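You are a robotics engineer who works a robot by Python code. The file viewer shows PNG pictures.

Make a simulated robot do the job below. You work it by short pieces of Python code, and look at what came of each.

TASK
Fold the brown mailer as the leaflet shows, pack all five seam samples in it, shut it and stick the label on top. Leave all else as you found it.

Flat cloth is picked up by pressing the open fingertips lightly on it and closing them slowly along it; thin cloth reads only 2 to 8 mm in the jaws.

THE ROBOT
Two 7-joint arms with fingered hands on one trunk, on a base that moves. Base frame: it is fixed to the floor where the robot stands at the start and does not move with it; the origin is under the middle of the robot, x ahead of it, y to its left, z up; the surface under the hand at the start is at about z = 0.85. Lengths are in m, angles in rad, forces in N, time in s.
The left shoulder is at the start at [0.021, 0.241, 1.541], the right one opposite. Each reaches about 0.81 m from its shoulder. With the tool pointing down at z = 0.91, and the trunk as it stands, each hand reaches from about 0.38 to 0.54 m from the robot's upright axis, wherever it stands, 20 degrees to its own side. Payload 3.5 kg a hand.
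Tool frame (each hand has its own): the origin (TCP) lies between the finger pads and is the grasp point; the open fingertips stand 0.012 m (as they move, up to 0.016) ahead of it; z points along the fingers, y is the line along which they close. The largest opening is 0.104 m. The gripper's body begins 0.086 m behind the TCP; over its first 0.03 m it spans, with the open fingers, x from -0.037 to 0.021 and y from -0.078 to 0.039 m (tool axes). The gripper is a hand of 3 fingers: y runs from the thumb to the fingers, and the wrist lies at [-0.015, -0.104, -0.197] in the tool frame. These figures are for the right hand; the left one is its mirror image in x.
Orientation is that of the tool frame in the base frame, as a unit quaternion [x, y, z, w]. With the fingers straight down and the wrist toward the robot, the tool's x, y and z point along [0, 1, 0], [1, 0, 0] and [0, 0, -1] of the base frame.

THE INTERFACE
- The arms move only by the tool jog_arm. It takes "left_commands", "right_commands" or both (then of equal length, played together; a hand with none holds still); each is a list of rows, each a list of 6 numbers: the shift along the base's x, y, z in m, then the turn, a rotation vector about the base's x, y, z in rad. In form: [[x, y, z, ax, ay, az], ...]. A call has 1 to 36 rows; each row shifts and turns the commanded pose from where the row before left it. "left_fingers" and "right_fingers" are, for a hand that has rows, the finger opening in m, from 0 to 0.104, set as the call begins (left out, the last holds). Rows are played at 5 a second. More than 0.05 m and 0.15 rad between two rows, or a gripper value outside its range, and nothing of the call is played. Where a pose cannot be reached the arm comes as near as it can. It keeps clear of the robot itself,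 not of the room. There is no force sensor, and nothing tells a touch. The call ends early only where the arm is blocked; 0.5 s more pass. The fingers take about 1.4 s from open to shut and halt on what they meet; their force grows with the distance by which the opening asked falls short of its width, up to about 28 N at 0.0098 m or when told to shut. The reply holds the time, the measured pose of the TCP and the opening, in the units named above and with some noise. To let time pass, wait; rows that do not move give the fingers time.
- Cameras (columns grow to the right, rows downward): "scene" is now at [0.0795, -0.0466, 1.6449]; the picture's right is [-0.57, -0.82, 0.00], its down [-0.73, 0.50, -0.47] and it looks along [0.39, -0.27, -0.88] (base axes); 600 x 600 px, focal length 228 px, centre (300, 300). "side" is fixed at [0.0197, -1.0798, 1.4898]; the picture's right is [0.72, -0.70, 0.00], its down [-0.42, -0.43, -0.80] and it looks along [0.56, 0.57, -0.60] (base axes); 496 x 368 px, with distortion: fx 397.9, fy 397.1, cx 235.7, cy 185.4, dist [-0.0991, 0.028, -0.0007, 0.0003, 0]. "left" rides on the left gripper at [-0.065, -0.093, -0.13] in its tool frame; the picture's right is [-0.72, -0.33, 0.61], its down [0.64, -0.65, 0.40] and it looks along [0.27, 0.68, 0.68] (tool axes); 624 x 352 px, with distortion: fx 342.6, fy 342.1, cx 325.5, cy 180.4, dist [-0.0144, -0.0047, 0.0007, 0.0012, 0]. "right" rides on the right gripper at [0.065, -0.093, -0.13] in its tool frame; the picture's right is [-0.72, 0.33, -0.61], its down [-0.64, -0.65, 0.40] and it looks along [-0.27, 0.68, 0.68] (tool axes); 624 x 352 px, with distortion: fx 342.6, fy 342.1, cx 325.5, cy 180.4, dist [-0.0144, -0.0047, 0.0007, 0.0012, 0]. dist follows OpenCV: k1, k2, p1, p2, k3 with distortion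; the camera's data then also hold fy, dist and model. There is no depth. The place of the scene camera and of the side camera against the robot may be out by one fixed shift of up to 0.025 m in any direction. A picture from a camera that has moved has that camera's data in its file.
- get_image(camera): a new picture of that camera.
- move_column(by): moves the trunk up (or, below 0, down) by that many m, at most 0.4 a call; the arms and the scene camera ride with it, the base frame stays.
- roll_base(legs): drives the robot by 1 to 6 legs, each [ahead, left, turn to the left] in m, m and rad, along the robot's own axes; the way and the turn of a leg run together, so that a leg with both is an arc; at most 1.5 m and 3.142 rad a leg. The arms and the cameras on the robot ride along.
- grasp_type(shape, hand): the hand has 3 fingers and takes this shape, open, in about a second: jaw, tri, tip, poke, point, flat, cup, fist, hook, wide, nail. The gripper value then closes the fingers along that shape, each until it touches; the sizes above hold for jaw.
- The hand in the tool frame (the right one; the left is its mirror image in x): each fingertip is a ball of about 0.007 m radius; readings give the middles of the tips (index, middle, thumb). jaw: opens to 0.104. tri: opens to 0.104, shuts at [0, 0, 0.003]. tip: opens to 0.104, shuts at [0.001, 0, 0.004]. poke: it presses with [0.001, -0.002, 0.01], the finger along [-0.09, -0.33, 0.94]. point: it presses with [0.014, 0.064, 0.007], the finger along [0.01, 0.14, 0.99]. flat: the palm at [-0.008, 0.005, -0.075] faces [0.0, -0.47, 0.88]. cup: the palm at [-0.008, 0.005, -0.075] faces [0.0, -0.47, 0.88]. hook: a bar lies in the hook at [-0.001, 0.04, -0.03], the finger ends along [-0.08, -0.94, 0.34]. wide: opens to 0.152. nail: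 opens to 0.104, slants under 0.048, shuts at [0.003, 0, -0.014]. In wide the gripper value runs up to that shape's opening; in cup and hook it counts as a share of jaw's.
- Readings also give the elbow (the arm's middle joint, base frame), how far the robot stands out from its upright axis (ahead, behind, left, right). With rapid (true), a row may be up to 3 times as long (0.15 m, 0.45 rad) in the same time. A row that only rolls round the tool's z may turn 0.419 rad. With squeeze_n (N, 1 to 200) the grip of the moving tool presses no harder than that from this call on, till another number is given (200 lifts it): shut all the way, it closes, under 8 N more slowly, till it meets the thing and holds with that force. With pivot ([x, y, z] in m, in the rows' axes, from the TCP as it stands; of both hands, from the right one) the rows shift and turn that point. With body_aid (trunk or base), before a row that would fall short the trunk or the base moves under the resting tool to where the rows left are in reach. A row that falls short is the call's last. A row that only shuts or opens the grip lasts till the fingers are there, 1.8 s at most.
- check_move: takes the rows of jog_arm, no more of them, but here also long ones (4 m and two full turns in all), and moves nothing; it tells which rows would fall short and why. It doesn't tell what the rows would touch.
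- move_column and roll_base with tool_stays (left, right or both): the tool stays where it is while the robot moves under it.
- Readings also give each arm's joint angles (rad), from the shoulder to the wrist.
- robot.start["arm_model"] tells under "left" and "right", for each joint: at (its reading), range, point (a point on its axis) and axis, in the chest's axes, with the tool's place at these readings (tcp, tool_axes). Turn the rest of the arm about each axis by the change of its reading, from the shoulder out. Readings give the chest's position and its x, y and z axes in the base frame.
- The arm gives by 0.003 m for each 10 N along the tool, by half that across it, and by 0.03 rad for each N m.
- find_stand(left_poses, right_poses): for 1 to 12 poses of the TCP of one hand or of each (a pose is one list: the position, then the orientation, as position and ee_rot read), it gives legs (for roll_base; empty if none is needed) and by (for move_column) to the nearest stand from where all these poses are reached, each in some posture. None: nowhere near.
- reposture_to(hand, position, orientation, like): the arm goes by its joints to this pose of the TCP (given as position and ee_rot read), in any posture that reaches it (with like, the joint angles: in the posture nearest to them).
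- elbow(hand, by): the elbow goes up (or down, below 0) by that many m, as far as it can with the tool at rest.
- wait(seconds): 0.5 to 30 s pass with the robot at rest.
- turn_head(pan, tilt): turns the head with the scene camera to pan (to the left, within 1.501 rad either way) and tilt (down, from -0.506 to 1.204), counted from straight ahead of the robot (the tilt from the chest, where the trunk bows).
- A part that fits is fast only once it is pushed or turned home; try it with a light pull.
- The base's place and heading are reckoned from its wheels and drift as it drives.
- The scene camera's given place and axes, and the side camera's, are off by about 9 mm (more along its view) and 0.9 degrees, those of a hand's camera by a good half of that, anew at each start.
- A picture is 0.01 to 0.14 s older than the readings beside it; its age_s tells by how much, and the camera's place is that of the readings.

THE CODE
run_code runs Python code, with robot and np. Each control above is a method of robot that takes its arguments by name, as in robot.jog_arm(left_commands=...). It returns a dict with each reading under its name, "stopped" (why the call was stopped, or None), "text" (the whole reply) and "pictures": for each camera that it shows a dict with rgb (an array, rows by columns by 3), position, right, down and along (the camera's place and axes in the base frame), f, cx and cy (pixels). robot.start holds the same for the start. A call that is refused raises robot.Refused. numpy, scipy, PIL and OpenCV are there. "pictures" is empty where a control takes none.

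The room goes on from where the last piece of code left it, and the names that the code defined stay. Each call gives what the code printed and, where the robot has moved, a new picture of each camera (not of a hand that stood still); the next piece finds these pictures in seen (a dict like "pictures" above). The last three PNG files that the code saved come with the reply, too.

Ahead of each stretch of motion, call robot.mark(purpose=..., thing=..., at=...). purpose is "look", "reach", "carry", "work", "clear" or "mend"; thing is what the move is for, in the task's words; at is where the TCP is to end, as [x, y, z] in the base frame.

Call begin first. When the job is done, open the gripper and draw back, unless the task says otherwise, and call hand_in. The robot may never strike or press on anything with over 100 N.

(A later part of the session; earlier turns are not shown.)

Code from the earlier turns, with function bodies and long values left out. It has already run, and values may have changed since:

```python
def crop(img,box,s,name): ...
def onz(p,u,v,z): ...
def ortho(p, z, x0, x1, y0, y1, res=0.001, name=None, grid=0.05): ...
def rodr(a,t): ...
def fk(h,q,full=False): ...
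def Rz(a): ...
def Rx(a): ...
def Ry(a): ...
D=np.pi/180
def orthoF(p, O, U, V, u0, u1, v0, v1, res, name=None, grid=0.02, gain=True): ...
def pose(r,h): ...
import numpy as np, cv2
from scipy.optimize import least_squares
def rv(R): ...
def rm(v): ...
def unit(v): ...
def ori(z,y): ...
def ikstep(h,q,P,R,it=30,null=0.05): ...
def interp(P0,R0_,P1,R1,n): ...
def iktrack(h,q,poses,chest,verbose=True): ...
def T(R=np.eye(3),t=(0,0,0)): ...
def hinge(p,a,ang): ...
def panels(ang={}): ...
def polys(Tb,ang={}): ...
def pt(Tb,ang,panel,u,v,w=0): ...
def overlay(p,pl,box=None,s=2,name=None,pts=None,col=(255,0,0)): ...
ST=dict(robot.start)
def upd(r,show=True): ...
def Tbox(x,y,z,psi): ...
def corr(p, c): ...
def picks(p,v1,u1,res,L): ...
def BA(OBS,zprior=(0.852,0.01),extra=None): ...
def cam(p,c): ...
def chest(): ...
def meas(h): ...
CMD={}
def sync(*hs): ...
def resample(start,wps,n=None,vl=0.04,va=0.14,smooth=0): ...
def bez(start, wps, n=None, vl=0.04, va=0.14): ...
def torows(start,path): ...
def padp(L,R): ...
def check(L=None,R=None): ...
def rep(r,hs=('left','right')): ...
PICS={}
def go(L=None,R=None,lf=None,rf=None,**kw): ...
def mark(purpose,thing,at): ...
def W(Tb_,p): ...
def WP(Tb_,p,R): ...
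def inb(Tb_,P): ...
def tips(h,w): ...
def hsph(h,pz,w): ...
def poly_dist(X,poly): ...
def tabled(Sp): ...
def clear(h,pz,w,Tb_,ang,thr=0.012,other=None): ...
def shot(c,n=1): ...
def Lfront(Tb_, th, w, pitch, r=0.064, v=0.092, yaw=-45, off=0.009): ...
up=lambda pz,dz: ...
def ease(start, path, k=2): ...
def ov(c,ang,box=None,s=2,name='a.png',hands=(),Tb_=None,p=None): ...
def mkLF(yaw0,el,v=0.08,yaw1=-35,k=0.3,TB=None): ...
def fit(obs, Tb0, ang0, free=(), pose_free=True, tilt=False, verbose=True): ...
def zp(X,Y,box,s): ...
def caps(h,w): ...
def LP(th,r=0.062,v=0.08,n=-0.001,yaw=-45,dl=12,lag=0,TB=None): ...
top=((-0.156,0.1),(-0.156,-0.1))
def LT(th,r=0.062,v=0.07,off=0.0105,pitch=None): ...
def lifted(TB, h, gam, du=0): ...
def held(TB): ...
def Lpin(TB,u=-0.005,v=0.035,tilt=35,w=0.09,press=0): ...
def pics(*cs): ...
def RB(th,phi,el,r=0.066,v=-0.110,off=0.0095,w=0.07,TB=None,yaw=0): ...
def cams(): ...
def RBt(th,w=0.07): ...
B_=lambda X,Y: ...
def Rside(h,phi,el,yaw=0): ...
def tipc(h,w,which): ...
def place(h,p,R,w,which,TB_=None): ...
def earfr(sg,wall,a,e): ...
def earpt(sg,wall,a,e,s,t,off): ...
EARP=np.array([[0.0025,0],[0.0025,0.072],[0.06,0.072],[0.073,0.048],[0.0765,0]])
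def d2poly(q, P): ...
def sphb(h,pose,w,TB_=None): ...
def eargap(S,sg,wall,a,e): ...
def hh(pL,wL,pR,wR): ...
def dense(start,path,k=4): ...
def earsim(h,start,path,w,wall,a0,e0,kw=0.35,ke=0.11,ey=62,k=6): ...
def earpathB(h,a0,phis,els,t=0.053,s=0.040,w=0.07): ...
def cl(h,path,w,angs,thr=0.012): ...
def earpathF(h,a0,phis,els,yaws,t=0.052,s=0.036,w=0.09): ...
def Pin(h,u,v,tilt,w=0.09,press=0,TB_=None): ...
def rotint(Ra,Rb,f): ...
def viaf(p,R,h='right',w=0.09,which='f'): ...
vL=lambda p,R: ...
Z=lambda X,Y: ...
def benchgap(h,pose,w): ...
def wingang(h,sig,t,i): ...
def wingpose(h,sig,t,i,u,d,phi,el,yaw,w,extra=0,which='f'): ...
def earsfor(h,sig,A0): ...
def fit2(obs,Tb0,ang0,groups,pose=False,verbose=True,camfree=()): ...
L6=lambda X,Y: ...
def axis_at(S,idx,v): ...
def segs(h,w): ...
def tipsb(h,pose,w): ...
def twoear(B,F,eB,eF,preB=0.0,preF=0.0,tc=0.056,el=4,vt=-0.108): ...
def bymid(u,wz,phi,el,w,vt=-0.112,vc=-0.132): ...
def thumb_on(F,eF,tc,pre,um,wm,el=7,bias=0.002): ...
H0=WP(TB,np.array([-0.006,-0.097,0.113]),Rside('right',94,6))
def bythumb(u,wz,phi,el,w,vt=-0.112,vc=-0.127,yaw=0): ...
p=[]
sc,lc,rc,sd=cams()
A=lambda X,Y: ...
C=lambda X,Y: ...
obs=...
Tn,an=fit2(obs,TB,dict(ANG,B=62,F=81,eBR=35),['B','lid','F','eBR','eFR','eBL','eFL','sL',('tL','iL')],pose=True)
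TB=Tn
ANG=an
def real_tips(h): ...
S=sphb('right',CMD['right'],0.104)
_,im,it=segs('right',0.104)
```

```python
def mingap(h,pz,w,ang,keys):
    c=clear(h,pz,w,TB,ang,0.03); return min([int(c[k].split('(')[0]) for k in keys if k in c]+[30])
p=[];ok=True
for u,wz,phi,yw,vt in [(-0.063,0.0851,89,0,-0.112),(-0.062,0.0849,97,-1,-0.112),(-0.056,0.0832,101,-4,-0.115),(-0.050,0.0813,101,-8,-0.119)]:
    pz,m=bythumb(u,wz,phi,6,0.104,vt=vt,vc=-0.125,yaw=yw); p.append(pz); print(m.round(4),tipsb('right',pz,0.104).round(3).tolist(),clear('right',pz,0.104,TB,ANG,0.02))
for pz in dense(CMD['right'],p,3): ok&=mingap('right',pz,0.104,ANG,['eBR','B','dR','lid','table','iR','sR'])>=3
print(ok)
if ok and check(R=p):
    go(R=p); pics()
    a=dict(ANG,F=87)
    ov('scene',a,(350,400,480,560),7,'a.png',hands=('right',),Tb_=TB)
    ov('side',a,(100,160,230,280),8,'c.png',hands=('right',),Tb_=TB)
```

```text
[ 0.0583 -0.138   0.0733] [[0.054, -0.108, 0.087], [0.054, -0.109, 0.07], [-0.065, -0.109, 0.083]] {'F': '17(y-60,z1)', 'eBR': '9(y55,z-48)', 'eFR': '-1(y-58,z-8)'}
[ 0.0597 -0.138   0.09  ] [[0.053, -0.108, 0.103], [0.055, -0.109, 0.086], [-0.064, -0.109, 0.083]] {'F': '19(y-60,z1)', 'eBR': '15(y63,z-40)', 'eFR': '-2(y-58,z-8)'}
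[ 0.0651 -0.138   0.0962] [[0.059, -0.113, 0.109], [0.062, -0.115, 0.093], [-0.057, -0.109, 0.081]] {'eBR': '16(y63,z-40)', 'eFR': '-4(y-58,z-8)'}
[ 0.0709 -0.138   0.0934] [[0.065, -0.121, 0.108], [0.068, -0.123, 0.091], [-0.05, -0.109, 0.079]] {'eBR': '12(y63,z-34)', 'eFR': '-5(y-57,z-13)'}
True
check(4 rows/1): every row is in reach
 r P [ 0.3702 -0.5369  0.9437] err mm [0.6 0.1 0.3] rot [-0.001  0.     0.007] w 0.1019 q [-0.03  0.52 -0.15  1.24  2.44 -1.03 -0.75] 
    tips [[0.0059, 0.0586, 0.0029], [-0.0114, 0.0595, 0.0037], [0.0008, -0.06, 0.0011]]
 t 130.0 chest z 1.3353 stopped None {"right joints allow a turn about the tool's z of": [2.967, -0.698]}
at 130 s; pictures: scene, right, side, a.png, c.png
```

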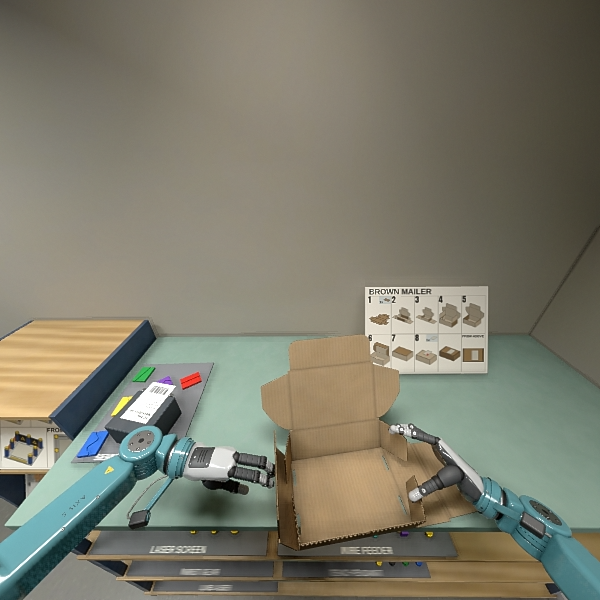

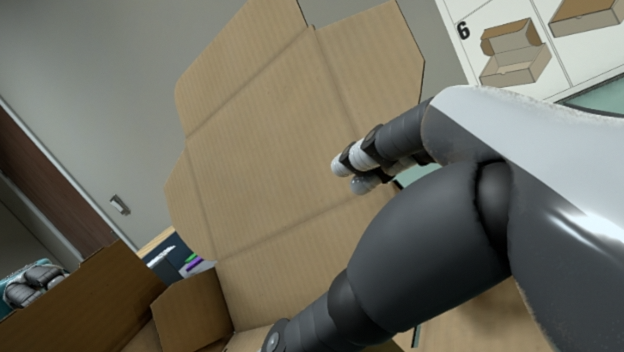

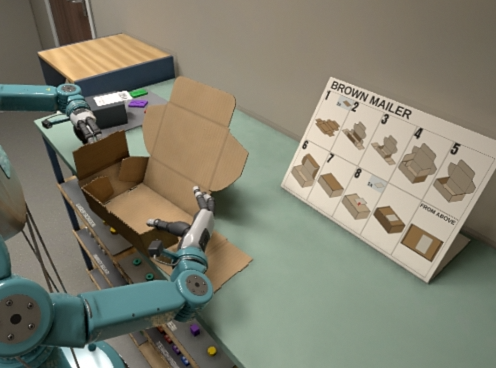

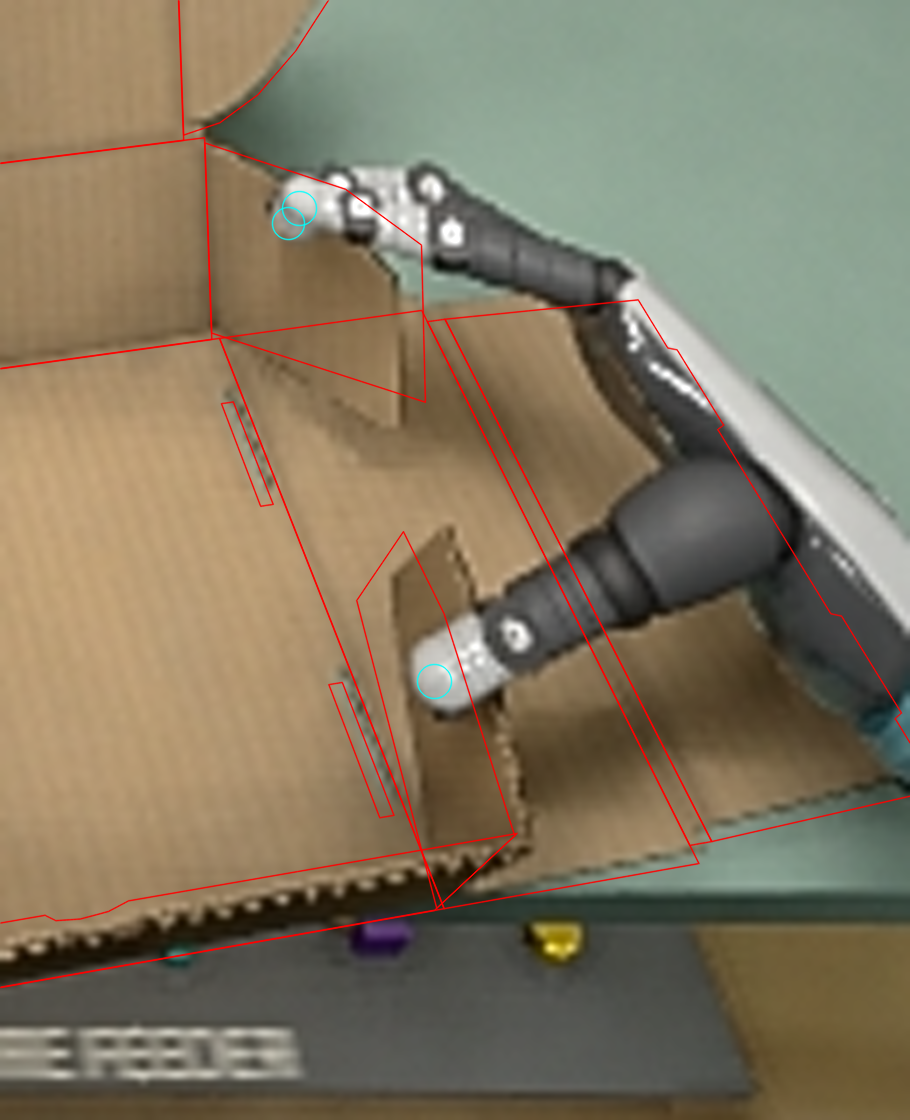

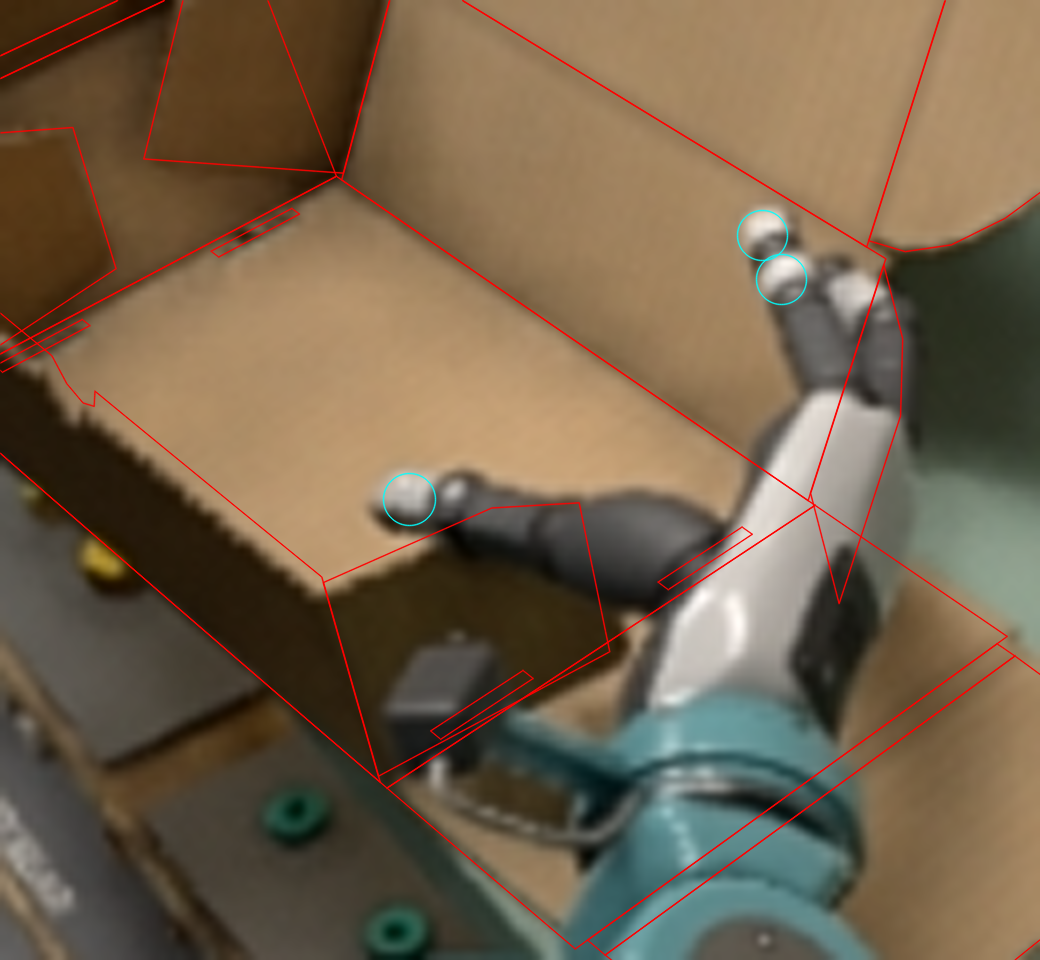

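```python
sc,lc,rc,sd=cams()
crop(PICS['scene']['rgb'],(250,330,480,600),4.2,'a.png')
A=lambda X,Y: zp(X,Y,(350,400),7); C=lambda X,Y: zp(X,Y,(100,160),8)
obs=[(sc,A(203,138),'B',(0.156,-0.1165)),(sc,A(527,850),'F',(-0.156,-0.1165)),(sc,A(2,950),'F',top),(sc,A(635,290),'iR',(0.071,-0.282)),(sc,A(346,670),'base',(-0.0245,-0.1133)),(sc,A(233,393),'base',(0.0565,-0.1133)),(sc,A(272,492),'base',(0.0245,-0.1133)),(sc,A(392,578),'eFR',(-0.08,-0.1885)),(sc,A(450,526),'eFR',(-0.1375,-0.1885)),(sc,A(398,283),'eBR',(0.1375,-0.1885)),(sc,A(402,430),'eBR',(0.08,-0.1885)),(sc,A(700,845),'sR',(-0.0775,-0.199)),
(sc,(260.5,387),'dL',(0.279,0.1775)),(sc,(299,549),'F',(-0.156,0.1165)),(sc,(288,430),'B',(0.156,0.1165)),
(sd,C(885,256),'B',(0.156,-0.1165)),(sd,C(345,177),'base',(0.0775,0.1165)),(sd,C(1018,634),'sR',(0.0775,-0.199)),(sd,C(320,594),'F',(-0.156,-0.1165)),(sd,C(625,660),'eFR',(-0.08,-0.1885))]
Tn,an=fit2(obs,TB,dict(ANG,F=84,eBR=52),['B','F','eBR','eFR'],pose=True)
TB=Tn; ANG=an
print(real_tips('right'))
S=sphb('right',meas('right'),0.104); _,im,it=segs('right',0.104); print(S[im[-12::2]].round(4),S[it[-8::2]].round(4))
for wall,k in (('B','eBR'),('F','eFR')):
    print(wall,[earpt(-1,wall,ANG[wall],ANG[k],*c,0.001).round(4) for c in [EARP[2],EARP[3],(0.0738,0.037),EARP[4]]])
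print(clear('right',meas('right'),0.104,TB,ANG,0.02))
```

```text
pos [ 0.358  -0.4206  0.8525] yaw 3.1 {'B': 64.3, 'F': 82.0, 'eBR': 57.2, 'eFR': 73.9} cam [] res [0.8 1.5 0.5 0.8 1.  0.8 0.7 1.1 1.4 0.6 1.1 0.2 1.  2.8 1.4 0.5 0.7 0.5
 0.4 1.3]
[[ 0.0624 -0.1205  0.1078]
 [ 0.0664 -0.122   0.091 ]
 [-0.0525 -0.1082  0.0805]]
[[ 0.0593 -0.1692  0.0964  0.0092]
 [ 0.0634 -0.1654  0.0966  0.009 ]
 [ 0.0656 -0.1545  0.0956  0.0086]
 [ 0.0678 -0.1435  0.0945  0.0082]
 [ 0.0689 -0.138   0.0939  0.008 ]
 [ 0.0668 -0.1274  0.0922  0.0073]] [[-0.0507 -0.139   0.0848  0.01  ]
 [-0.0522 -0.1275  0.0823  0.0095]
 [-0.0522 -0.1225  0.0816  0.0087]
 [-0.0522 -0.1125  0.0803  0.0082]]
B [array([ 0.0494, -0.1563,  0.0801]), array([ 0.0732, -0.1433,  0.083 ]), array([ 0.0819, -0.1374,  0.0798]), array([ 0.1111, -0.1173,  0.0687])]
F [array([-0.0176, -0.1374,  0.069 ]), array([-0.0422, -0.1308,  0.0787]), array([-0.0528, -0.1277,  0.078 ]), array([-0.0884, -0.1175,  0.0757])]
{'eBR': '3(y64,z-17)', 'eFR': '-5(y-57,z-17)'}
at 130 s; pictures: a.png
```

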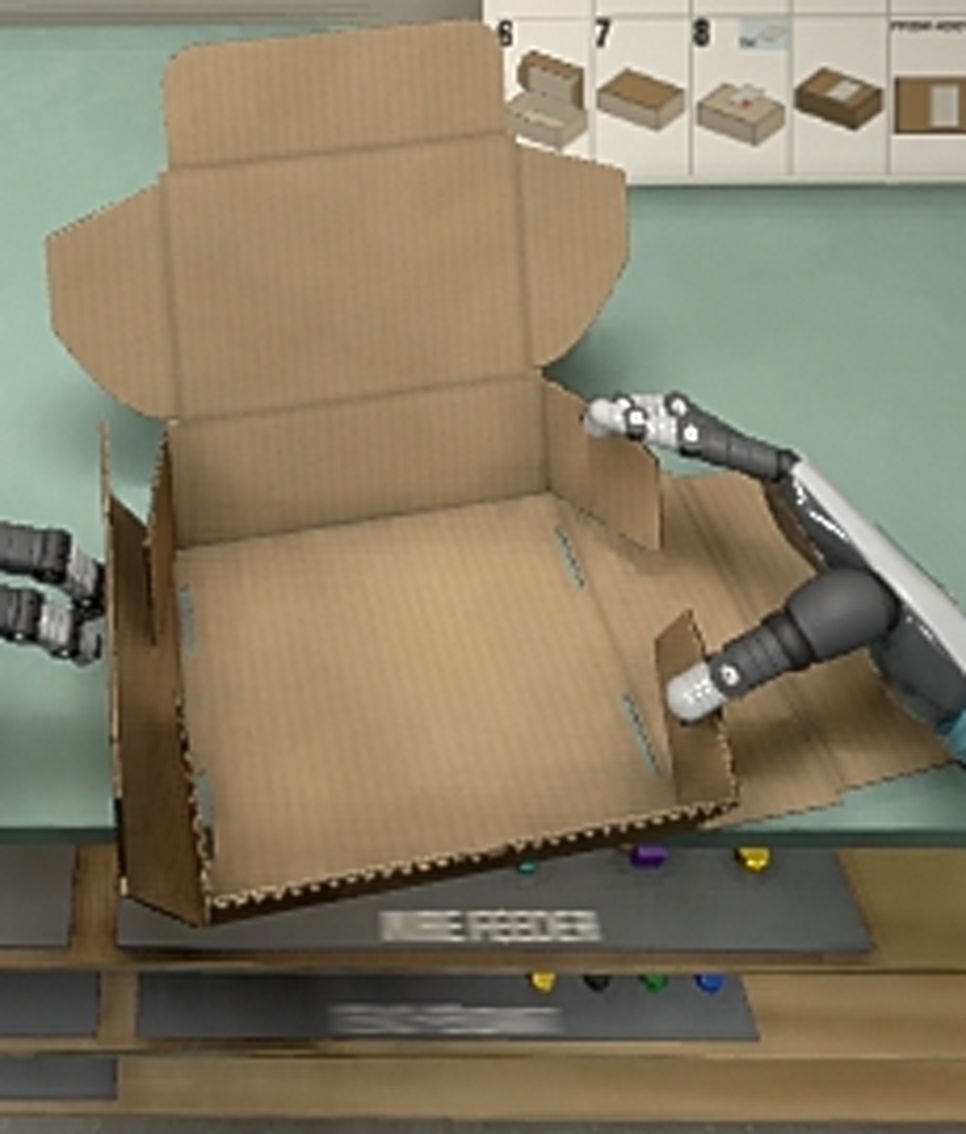

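```python
def both(ut,wt,um,wm,vt=-0.119,yaw=-8,el=7,vcm=-0.143,vct=-0.129,wfix=None):
    def mk(x): return WP(TB,np.array([x[0],vt,x[1]]),Rside('right',x[2],el,yaw))
    def res(x):
        ww=wfix or x[3]; S=sphb('right',mk(x),ww); _,im,it=segs('right',ww); m=axis_at(S,im,vcm); t=axis_at(S,it,vct)
        return [t[0]-ut,t[2]-wt,(m[0]-um)*(0.01 if wfix else 1),m[2]-wm]
    s=least_squares(res,[0,0.09,95,0.07],x_scale=[0.01,0.01,1,0.01],bounds=([-1,0,60,0.0],[1,1,130,0.125]))
    return mk(s.x),wfix or s.x[3],s.x[2]
Rb=TB[:3,:3].T@CMD['right'][1]; print(inb(TB,CMD['right'][0]),np.arctan2(-Rb[0,2],Rb[1,2])/D)
S=sphb('right',CMD['right'],0.104); _,im,it=segs('right',0.104); t0=axis_at(S,it,-0.129); m0=axis_at(S,im,-0.143); print(t0,m0)
vt0=inb(TB,CMD['right'][0])[1]
K1,_,ph=both(t0[0]+0.002,t0[2]-0.002,0.07,0.0862,vt=vt0,yaw=-9,wfix=0.104); print(ph,clear('right',K1,0.104,TB,ANG,0.02))
K2,wk,ph=both(t0[0]+0.004,t0[2]-0.004,0.050,0.0825,vt=vt0+0.001,yaw=-7); print(ph,wk,inb(TB,K2[0]),clear('right',K2,wk,TB,dict(ANG,B=76,F=85,eBR=60),0.02))
ok=all(mingap('right',pz,ww,ANG,['B','dR','lid','table','iR','sR'])>=5 for pz,ww in ((K1,0.104),(K2,wk)))
if ok and check(R=[K1,K2]):
    mark('work','back wall of the mailer, drawn up by its right ear',K2[0])
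    go(R=dense(CMD['right'],[K1],2))
    go(R=[(K1[0]*0.3+0.7*K2[0],rotint(K1[1],K2[1],0.7)),K2],rf=float(wk)); pics()
    a=dict(ANG,F=85,B=76,eBR=60)
    ov('scene',a,(250,330,480,600),4.2,'a.png',hands=('right',),Tb_=TB)
    ov('side',a,(100,160,230,280),8,'c.png',hands=('right',),Tb_=TB)
```

```text
[ 0.00529431 -0.11685737  0.09090715] -8.80263730499566
[-0.05268174 -0.129       0.08237847  0.00958232] [ 0.06719442 -0.143       0.09409712  0.0081645 ]
98.29699911112341 {'eBR': '-4(y64,z-17)', 'eFR': '-7(y-57,z-17)'}
98.64678671902445 0.06994260374289013 [-0.00112536 -0.11585737  0.08288569] {'eBR': '-5(y53,z-20)', 'eFR': '-8(y-46,z-15)'}
check(2 rows/1): every row is in reach
 r P [ 0.3721 -0.5391  0.9394] err mm [ 0.1 -2.3  1.1] rot [ 0.    -0.003 -0.001] w 0.1043 q [-0.03  0.53 -0.16  1.26  2.42 -0.99 -0.7 ] 
    tips [[0.0059, 0.0586, 0.0029], [-0.0104, 0.0599, 0.0044], [-0.0004, -0.0586, 0.0021]]
 t 131.1 chest z 1.3353 stopped None {"right joints allow a turn about the tool's z of": [2.967, -0.698]}
 r P [ 0.3639 -0.5396  0.939 ] err mm [ 0.8 -3.3  3.6] rot [-0.004 -0.009 -0.   ] w 0.0523 q [-0.03  0.53 -0.16  1.24  2.42 -1.03 -0.72] 
    tips [[0.0049, 0.0335, 0.0054], [-0.0089, 0.0403, 0.0023], [0.0024, -0.0274, 0.0026]]
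 t 132.0 chest z 1.3352 stopped None {"right joints allow a turn about the tool's z of": [2.967, -0.698]}
at 132 s; pictures: scene, right, side, a.png, c.png
```

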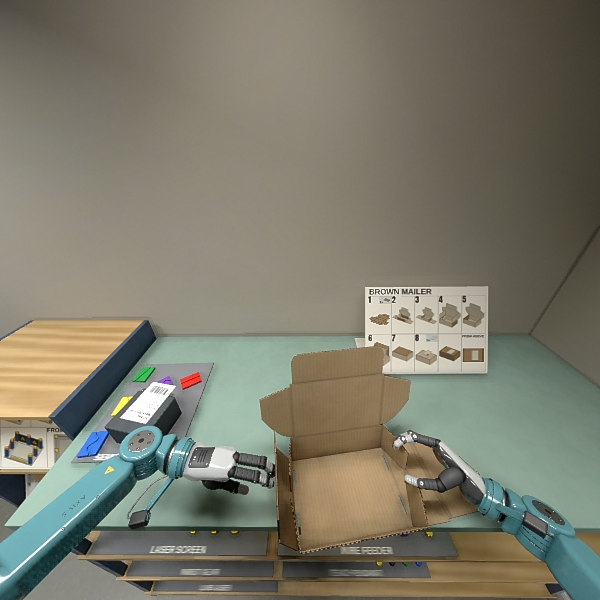

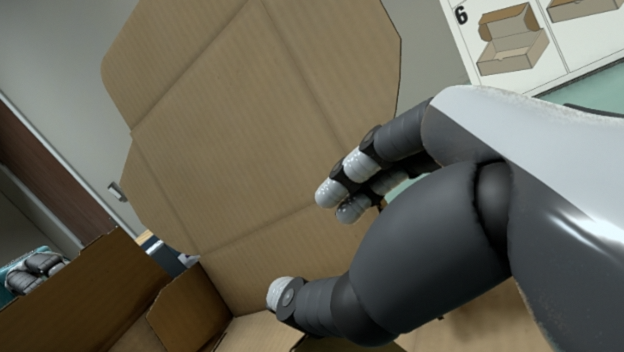

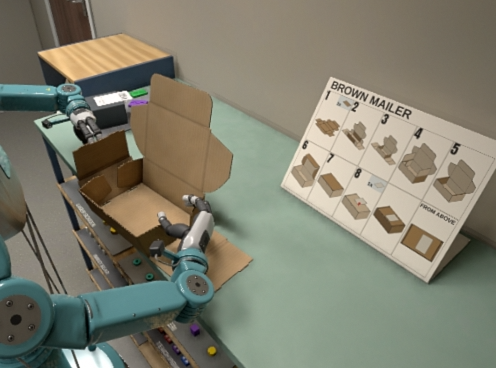

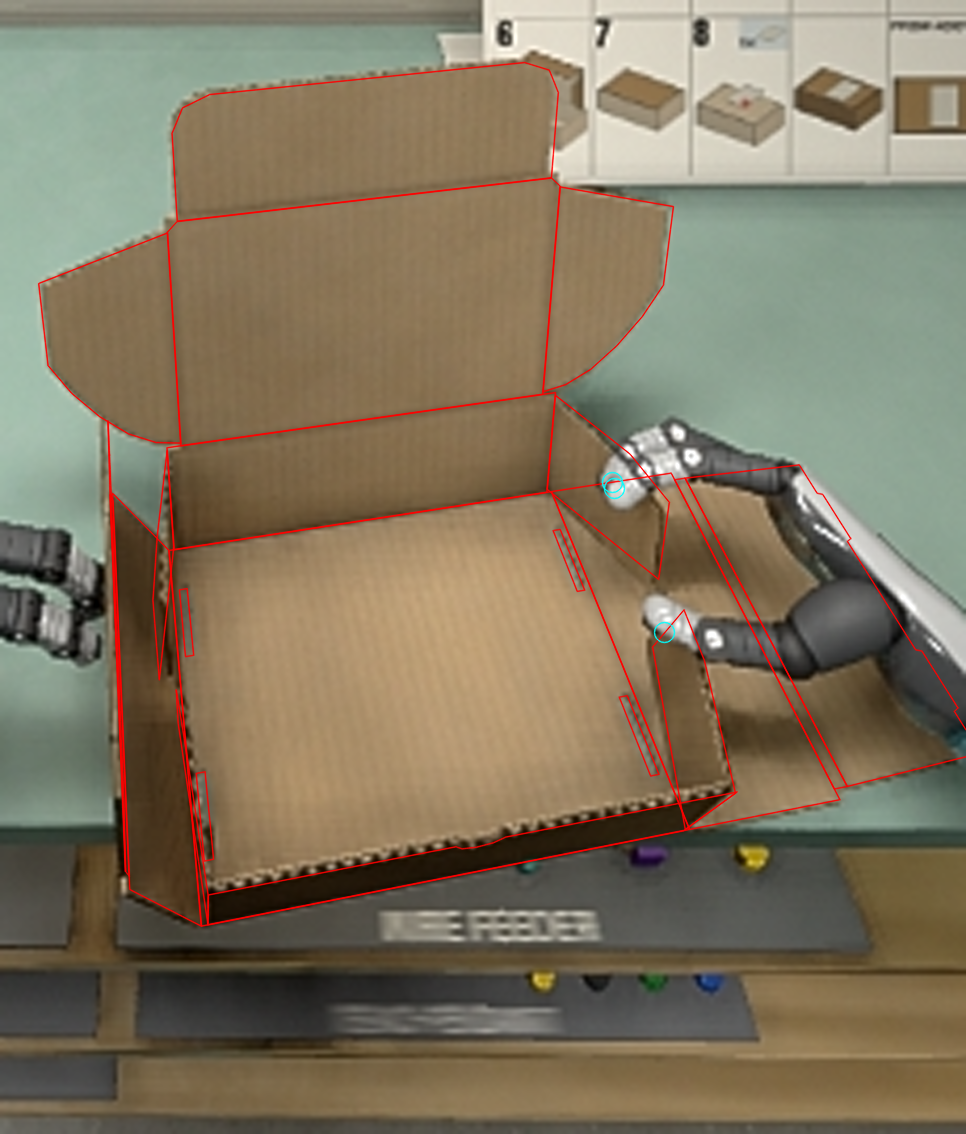

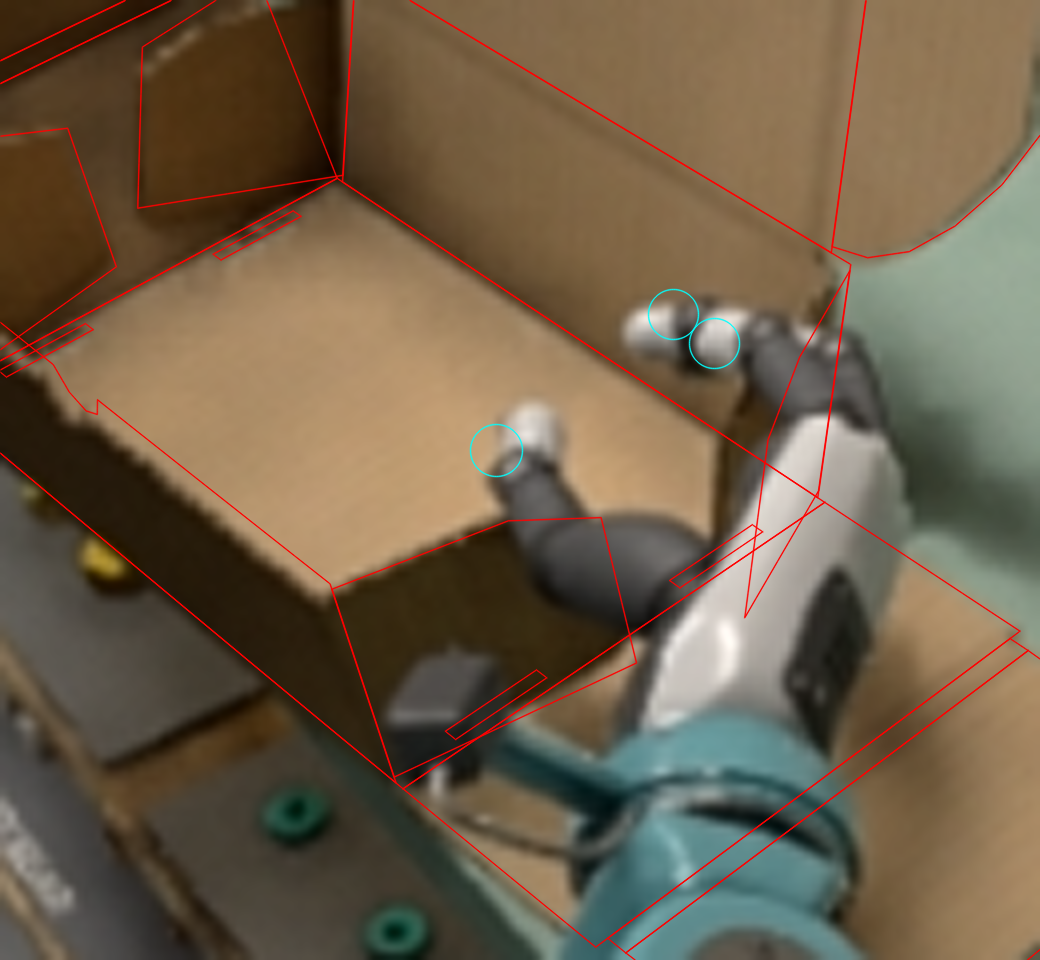

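```python
r=robot.get_image(camera='right'); print({k:v for k,v in r.items() if k not in ('pictures',)})
r2=robot.check_move(right_commands=[[0,0,0,0,0,0]]); print({k:v for k,v in r2.items() if k not in ('pictures','text')})
pics(); sc,lc,rc,sd=cams()
crop(PICS['scene']['rgb'],(370,410,470,540),9,'a.png')
crop(PICS['right']['rgb'],(200,120,480,352),4,'b.png')
```

```text
{'stopped': None, 'text': 'taken', 'taken': ''}
{'stopped': None, 'every row is in reach': '', 'right fingertips at the last pose, as now bent (base frame)': [[0.404, -0.535, 0.946], [0.41, -0.537, 0.93], [0.312, -0.532, 0.933]]}
at 133 s; pictures: scene, right, side, a.png, b.png
```

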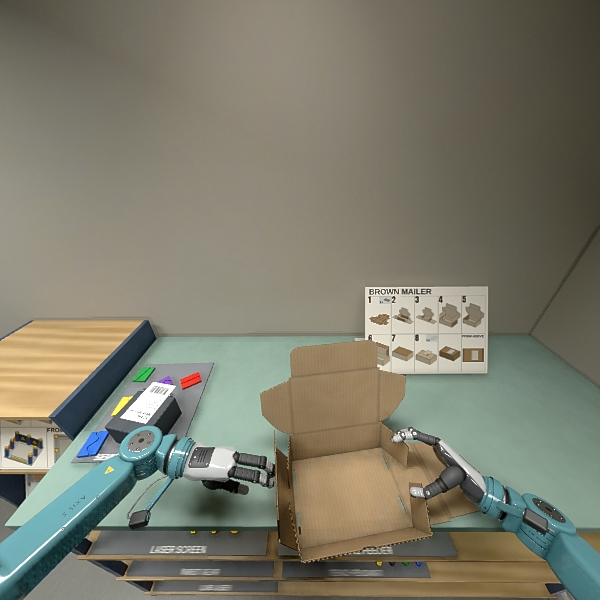

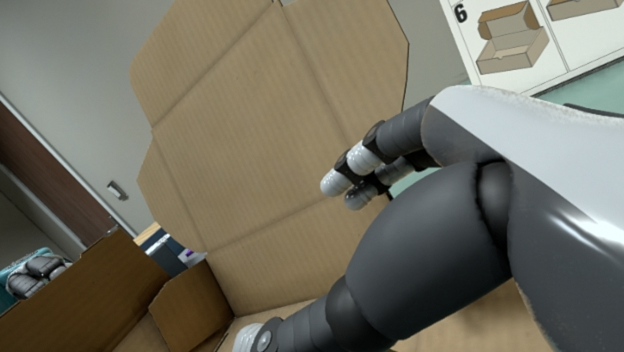

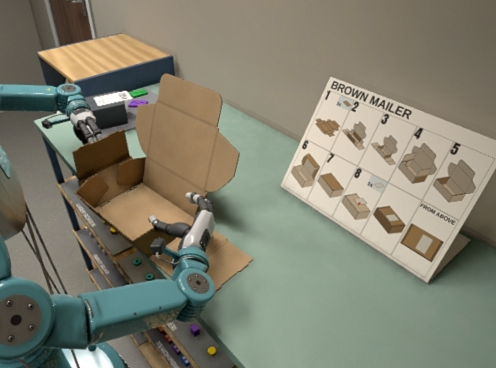

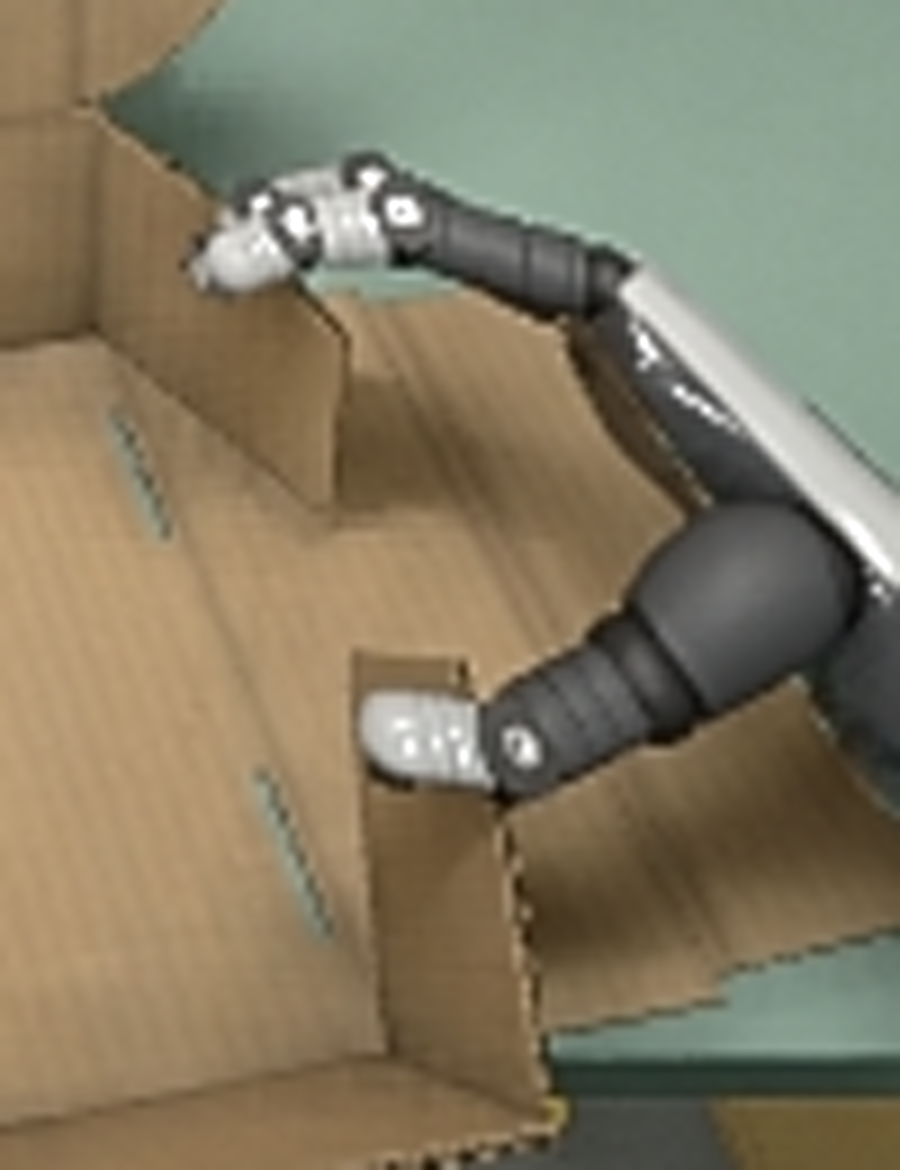

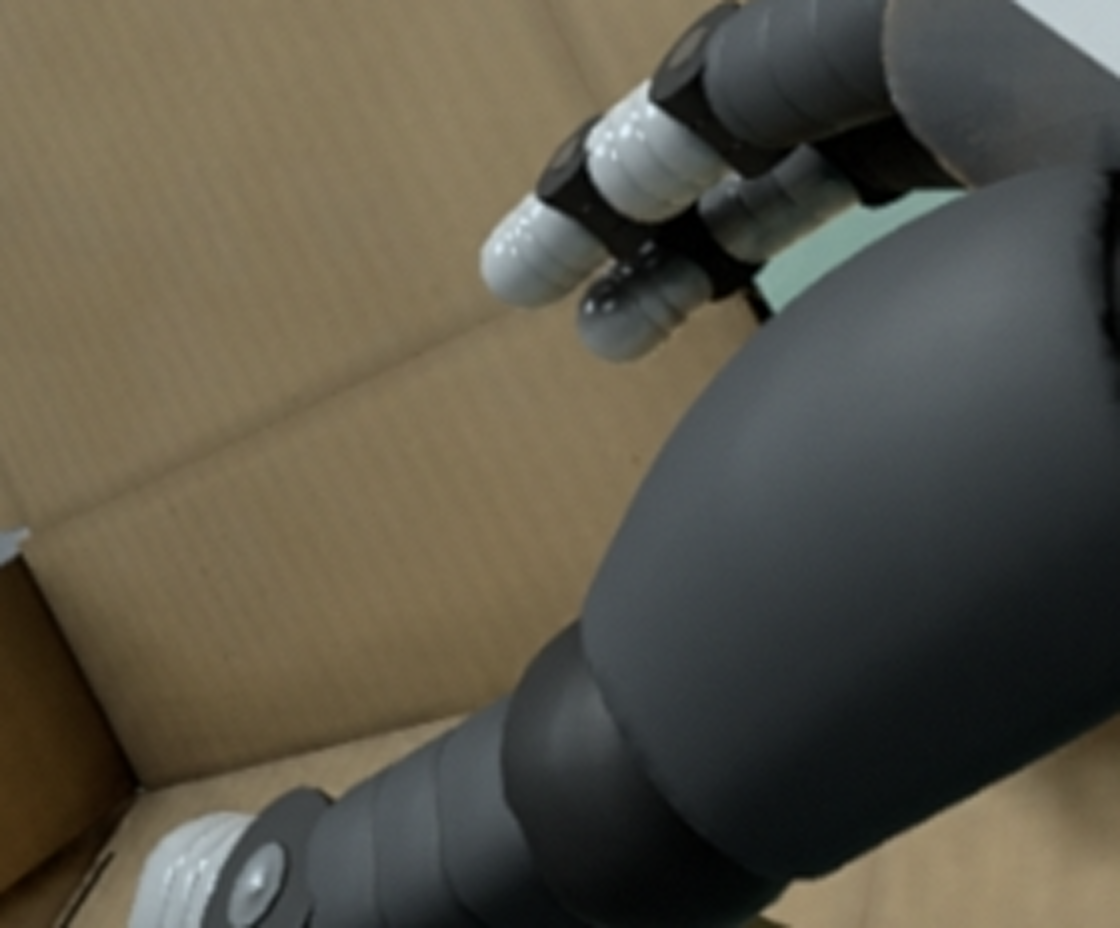

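```python
A=lambda X,Y: zp(X,Y,(370,410),9)
obs=[(sc,A(92,108),'B',(0.156,-0.1165)),(sc,A(556,1132),'F',(-0.156,-0.1165)),(sc,A(262,772),'base',(-0.0245,-0.1133)),(sc,A(328,932),'base',(-0.0565,-0.1133)),(sc,A(116,415),'base',(0.0565,-0.1133)),(sc,A(168,540),'base',(0.0245,-0.1133)),(sc,A(352,652),'eFR',(-0.08,-0.1885)),(sc,A(464,660),'eFR',(-0.1375,-0.1885)),(sc,A(346,335),'eBR',(0.1375,-0.1885)),(sc,A(334,518),'eBR',(0.08,-0.1885)),(sc,A(725,1000),'sR',(-0.0775,-0.199)),(sc,A(390,1052),'base',(-0.0775,-0.1165)),
(sc,(259.8,394.5),'dL',(0.279,0.1775)),(sc,(405,374.5),'dR',(0.279,-0.1775)),(sc,(302.5,562),'F',(-0.156,0.1165)),(sc,(288.5,433.5),'B',(0.156,0.1165))]
Tn,an=fit2(obs,TB,dict(ANG,F=70,B=70),['B','F','eBR','eFR'],pose=True)
TB=Tn; ANG=an
ov('scene',ANG,(250,330,480,600),4.2,'a.png',Tb_=TB)
tb=np.array([inb(TB,np.array(t)) for t in r2['right fingertips at the last pose, as now bent (base frame)']]); print(tb.round(4),inb(TB,CMD['right'][0]))
print(tipsb('right',CMD['right'],0.07).round(4))
for wall,k in (('B','eBR'),('F','eFR')):
    print(wall,[earpt(-1,wall,ANG[wall],ANG[k],*c,0.001).round(4) for c in [EARP[2],EARP[3],(0.0738,0.037),EARP[4]]])
```

```text
pos [ 0.3578 -0.4216  0.8525] yaw 3.4 {'B': 71.8, 'F': 69.0, 'eBR': 62.3, 'eFR': 73.1} cam [] res [1.2 1.  0.4 0.7 0.2 0.5 0.5 0.4 0.7 0.9 1.3 0.6 1.5 1.4 0.8 1.3]
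[[ 0.0395 -0.116   0.0935]
 [ 0.0454 -0.1183  0.0775]
 [-0.0522 -0.1076  0.0805]] [-0.0014118  -0.1148578   0.08288569]
[[ 0.0396 -0.1146  0.0946]
 [ 0.0418 -0.1169  0.0779]
 [-0.0433 -0.1073  0.0761]]
B [array([ 0.0361, -0.1508,  0.0768]), array([ 0.0604, -0.1397,  0.0825]), array([ 0.0699, -0.1346,  0.0802]), array([ 0.1019, -0.1174,  0.0725])]
F [array([-0.035 , -0.1384,  0.0806]), array([-0.0611, -0.1314,  0.0845]), array([-0.0712, -0.1282,  0.0815]), array([-0.1052, -0.1175,  0.0713])]
at 133 s; pictures: a.png
```

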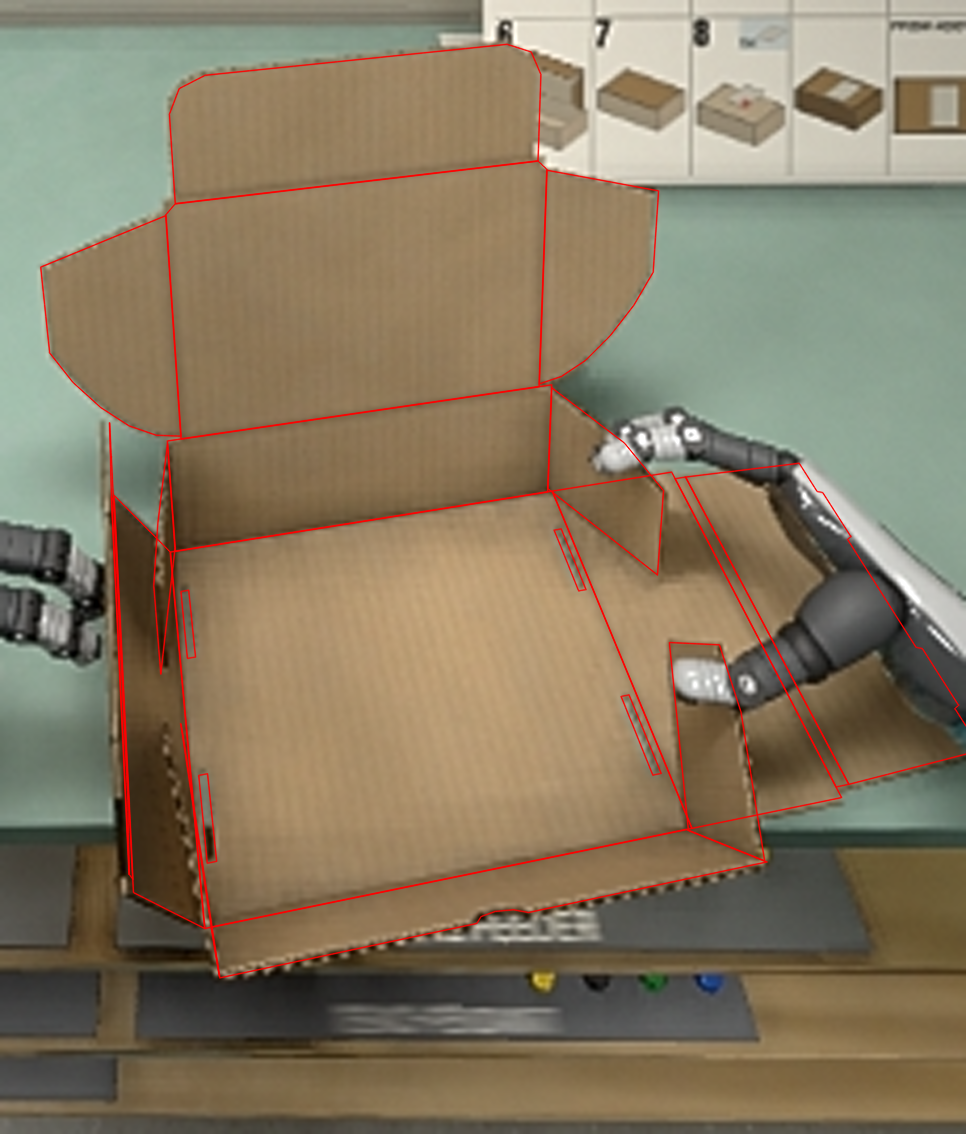

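```python
def byfinger(um,wm,wt,w,vt,yaw=-7,el=7,vcm=-0.140,vct=-0.130):
    def mk(x): return WP(TB,np.array([x[0],vt,x[1]]),Rside('right',x[2],el,yaw))
    _,im,it=segs('right',w)
    def res(x):
        S=sphb('right',mk(x),w); m=axis_at(S,im,vcm); t=axis_at(S,it,vct); return [m[0]-um,m[2]-wm,t[2]-wt]
    s=least_squares(res,[0,0.09,95],x_scale=[0.01,0.01,1]); S=sphb('right',mk(s.x),w)
    return mk(s.x),s.x[2],axis_at(S,it,vct)[:3]
S=sphb('right',CMD['right'],0.07); _,im,it=segs('right',0.07); t0=axis_at(S,it,-0.130); m0=axis_at(S,im,-0.140); vt0=inb(TB,CMD['right'][0])[1]; print(t0,m0)
p=[]
for du,wm,wt in [(0,m0[2]+0.0008,0.088),(-0.002,m0[2]+0.0005,0.096),(-0.010,m0[2]-0.002,0.097),(-0.017,m0[2]-0.0048,0.094),(-0.0175,m0[2]-0.005,0.088),(-0.0175,m0[2]-0.005,0.0845)]:
    pz,ph,t=byfinger(m0[0]+du,wm,wt,0.07,vt0); p.append(pz); print(round(ph,1),t.round(4),clear('right',pz,0.07,TB,ANG,0.02))
ok=all(mingap('right',pz,0.07,dict(ANG,B=b),['B','dR','lid','table','iR','sR'])>=5 for pz,b in zip(p,[72,74,80,86,86,86]))
if ok and check(R=p):
    go(R=p); pics()
    a=dict(ANG,B=85)
    ov('scene',a,(250,330,480,600),4.2,'a.png',hands=('right',),Tb_=TB)
    ov('side',a,(100,160,230,280),8,'c.png',hands=('right',),Tb_=TB)
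    print(real_tips('right'))
```

```text
[-0.04915171 -0.13        0.07881046  0.00972035] [ 0.04945133 -0.14        0.08216479  0.00830396]
93.8 [-0.049 -0.13   0.088] {'eBR': '-5(y53,z-20)', 'eFR': '-3(y-45,z-21)'}
89.0 [-0.0501 -0.13    0.096 ] {'eBR': '-5(y53,z-20)', 'eFR': '3(y-45,z-21)'}
87.0 [-0.0576 -0.13    0.097 ] {'eBR': '-5(y54,z-25)', 'eFR': '2(y-45,z-21)'}
87.1 [-0.0646 -0.13    0.094 ] {'eBR': '-5(y54,z-25)', 'eFR': '0(y-45,z-21)'}
90.5 [-0.066 -0.13   0.088] {'eBR': '-4(y54,z-25)', 'eFR': '-4(y-45,z-21)'}
92.5 [-0.0663 -0.13    0.0845] {'eBR': '-4(y54,z-25)', 'eFR': '-7(y-45,z-21)'}
check(6 rows/1): every row is in reach
 r P [ 0.3483 -0.5397  0.9397] err mm [ 2.  -2.4  3.6] rot [-0.001  0.007  0.003] w 0.0690 q [-0.11  0.59 -0.17  1.37  2.4  -0.94 -0.57] 
    tips [[0.0061, 0.0423, 0.0039], [-0.011, 0.0418, 0.0041], [0.0047, -0.0435, 0.0026]]
 t 134.8 chest z 1.3352 stopped None {"right joints allow a turn about the tool's z of": [2.967, -0.873]}
[[ 0.0259 -0.1176  0.0943]
 [ 0.0258 -0.1195  0.0773]
 [-0.0594 -0.1093  0.09  ]]
at 135 s; pictures: scene, right, side, a.png, c.png
```

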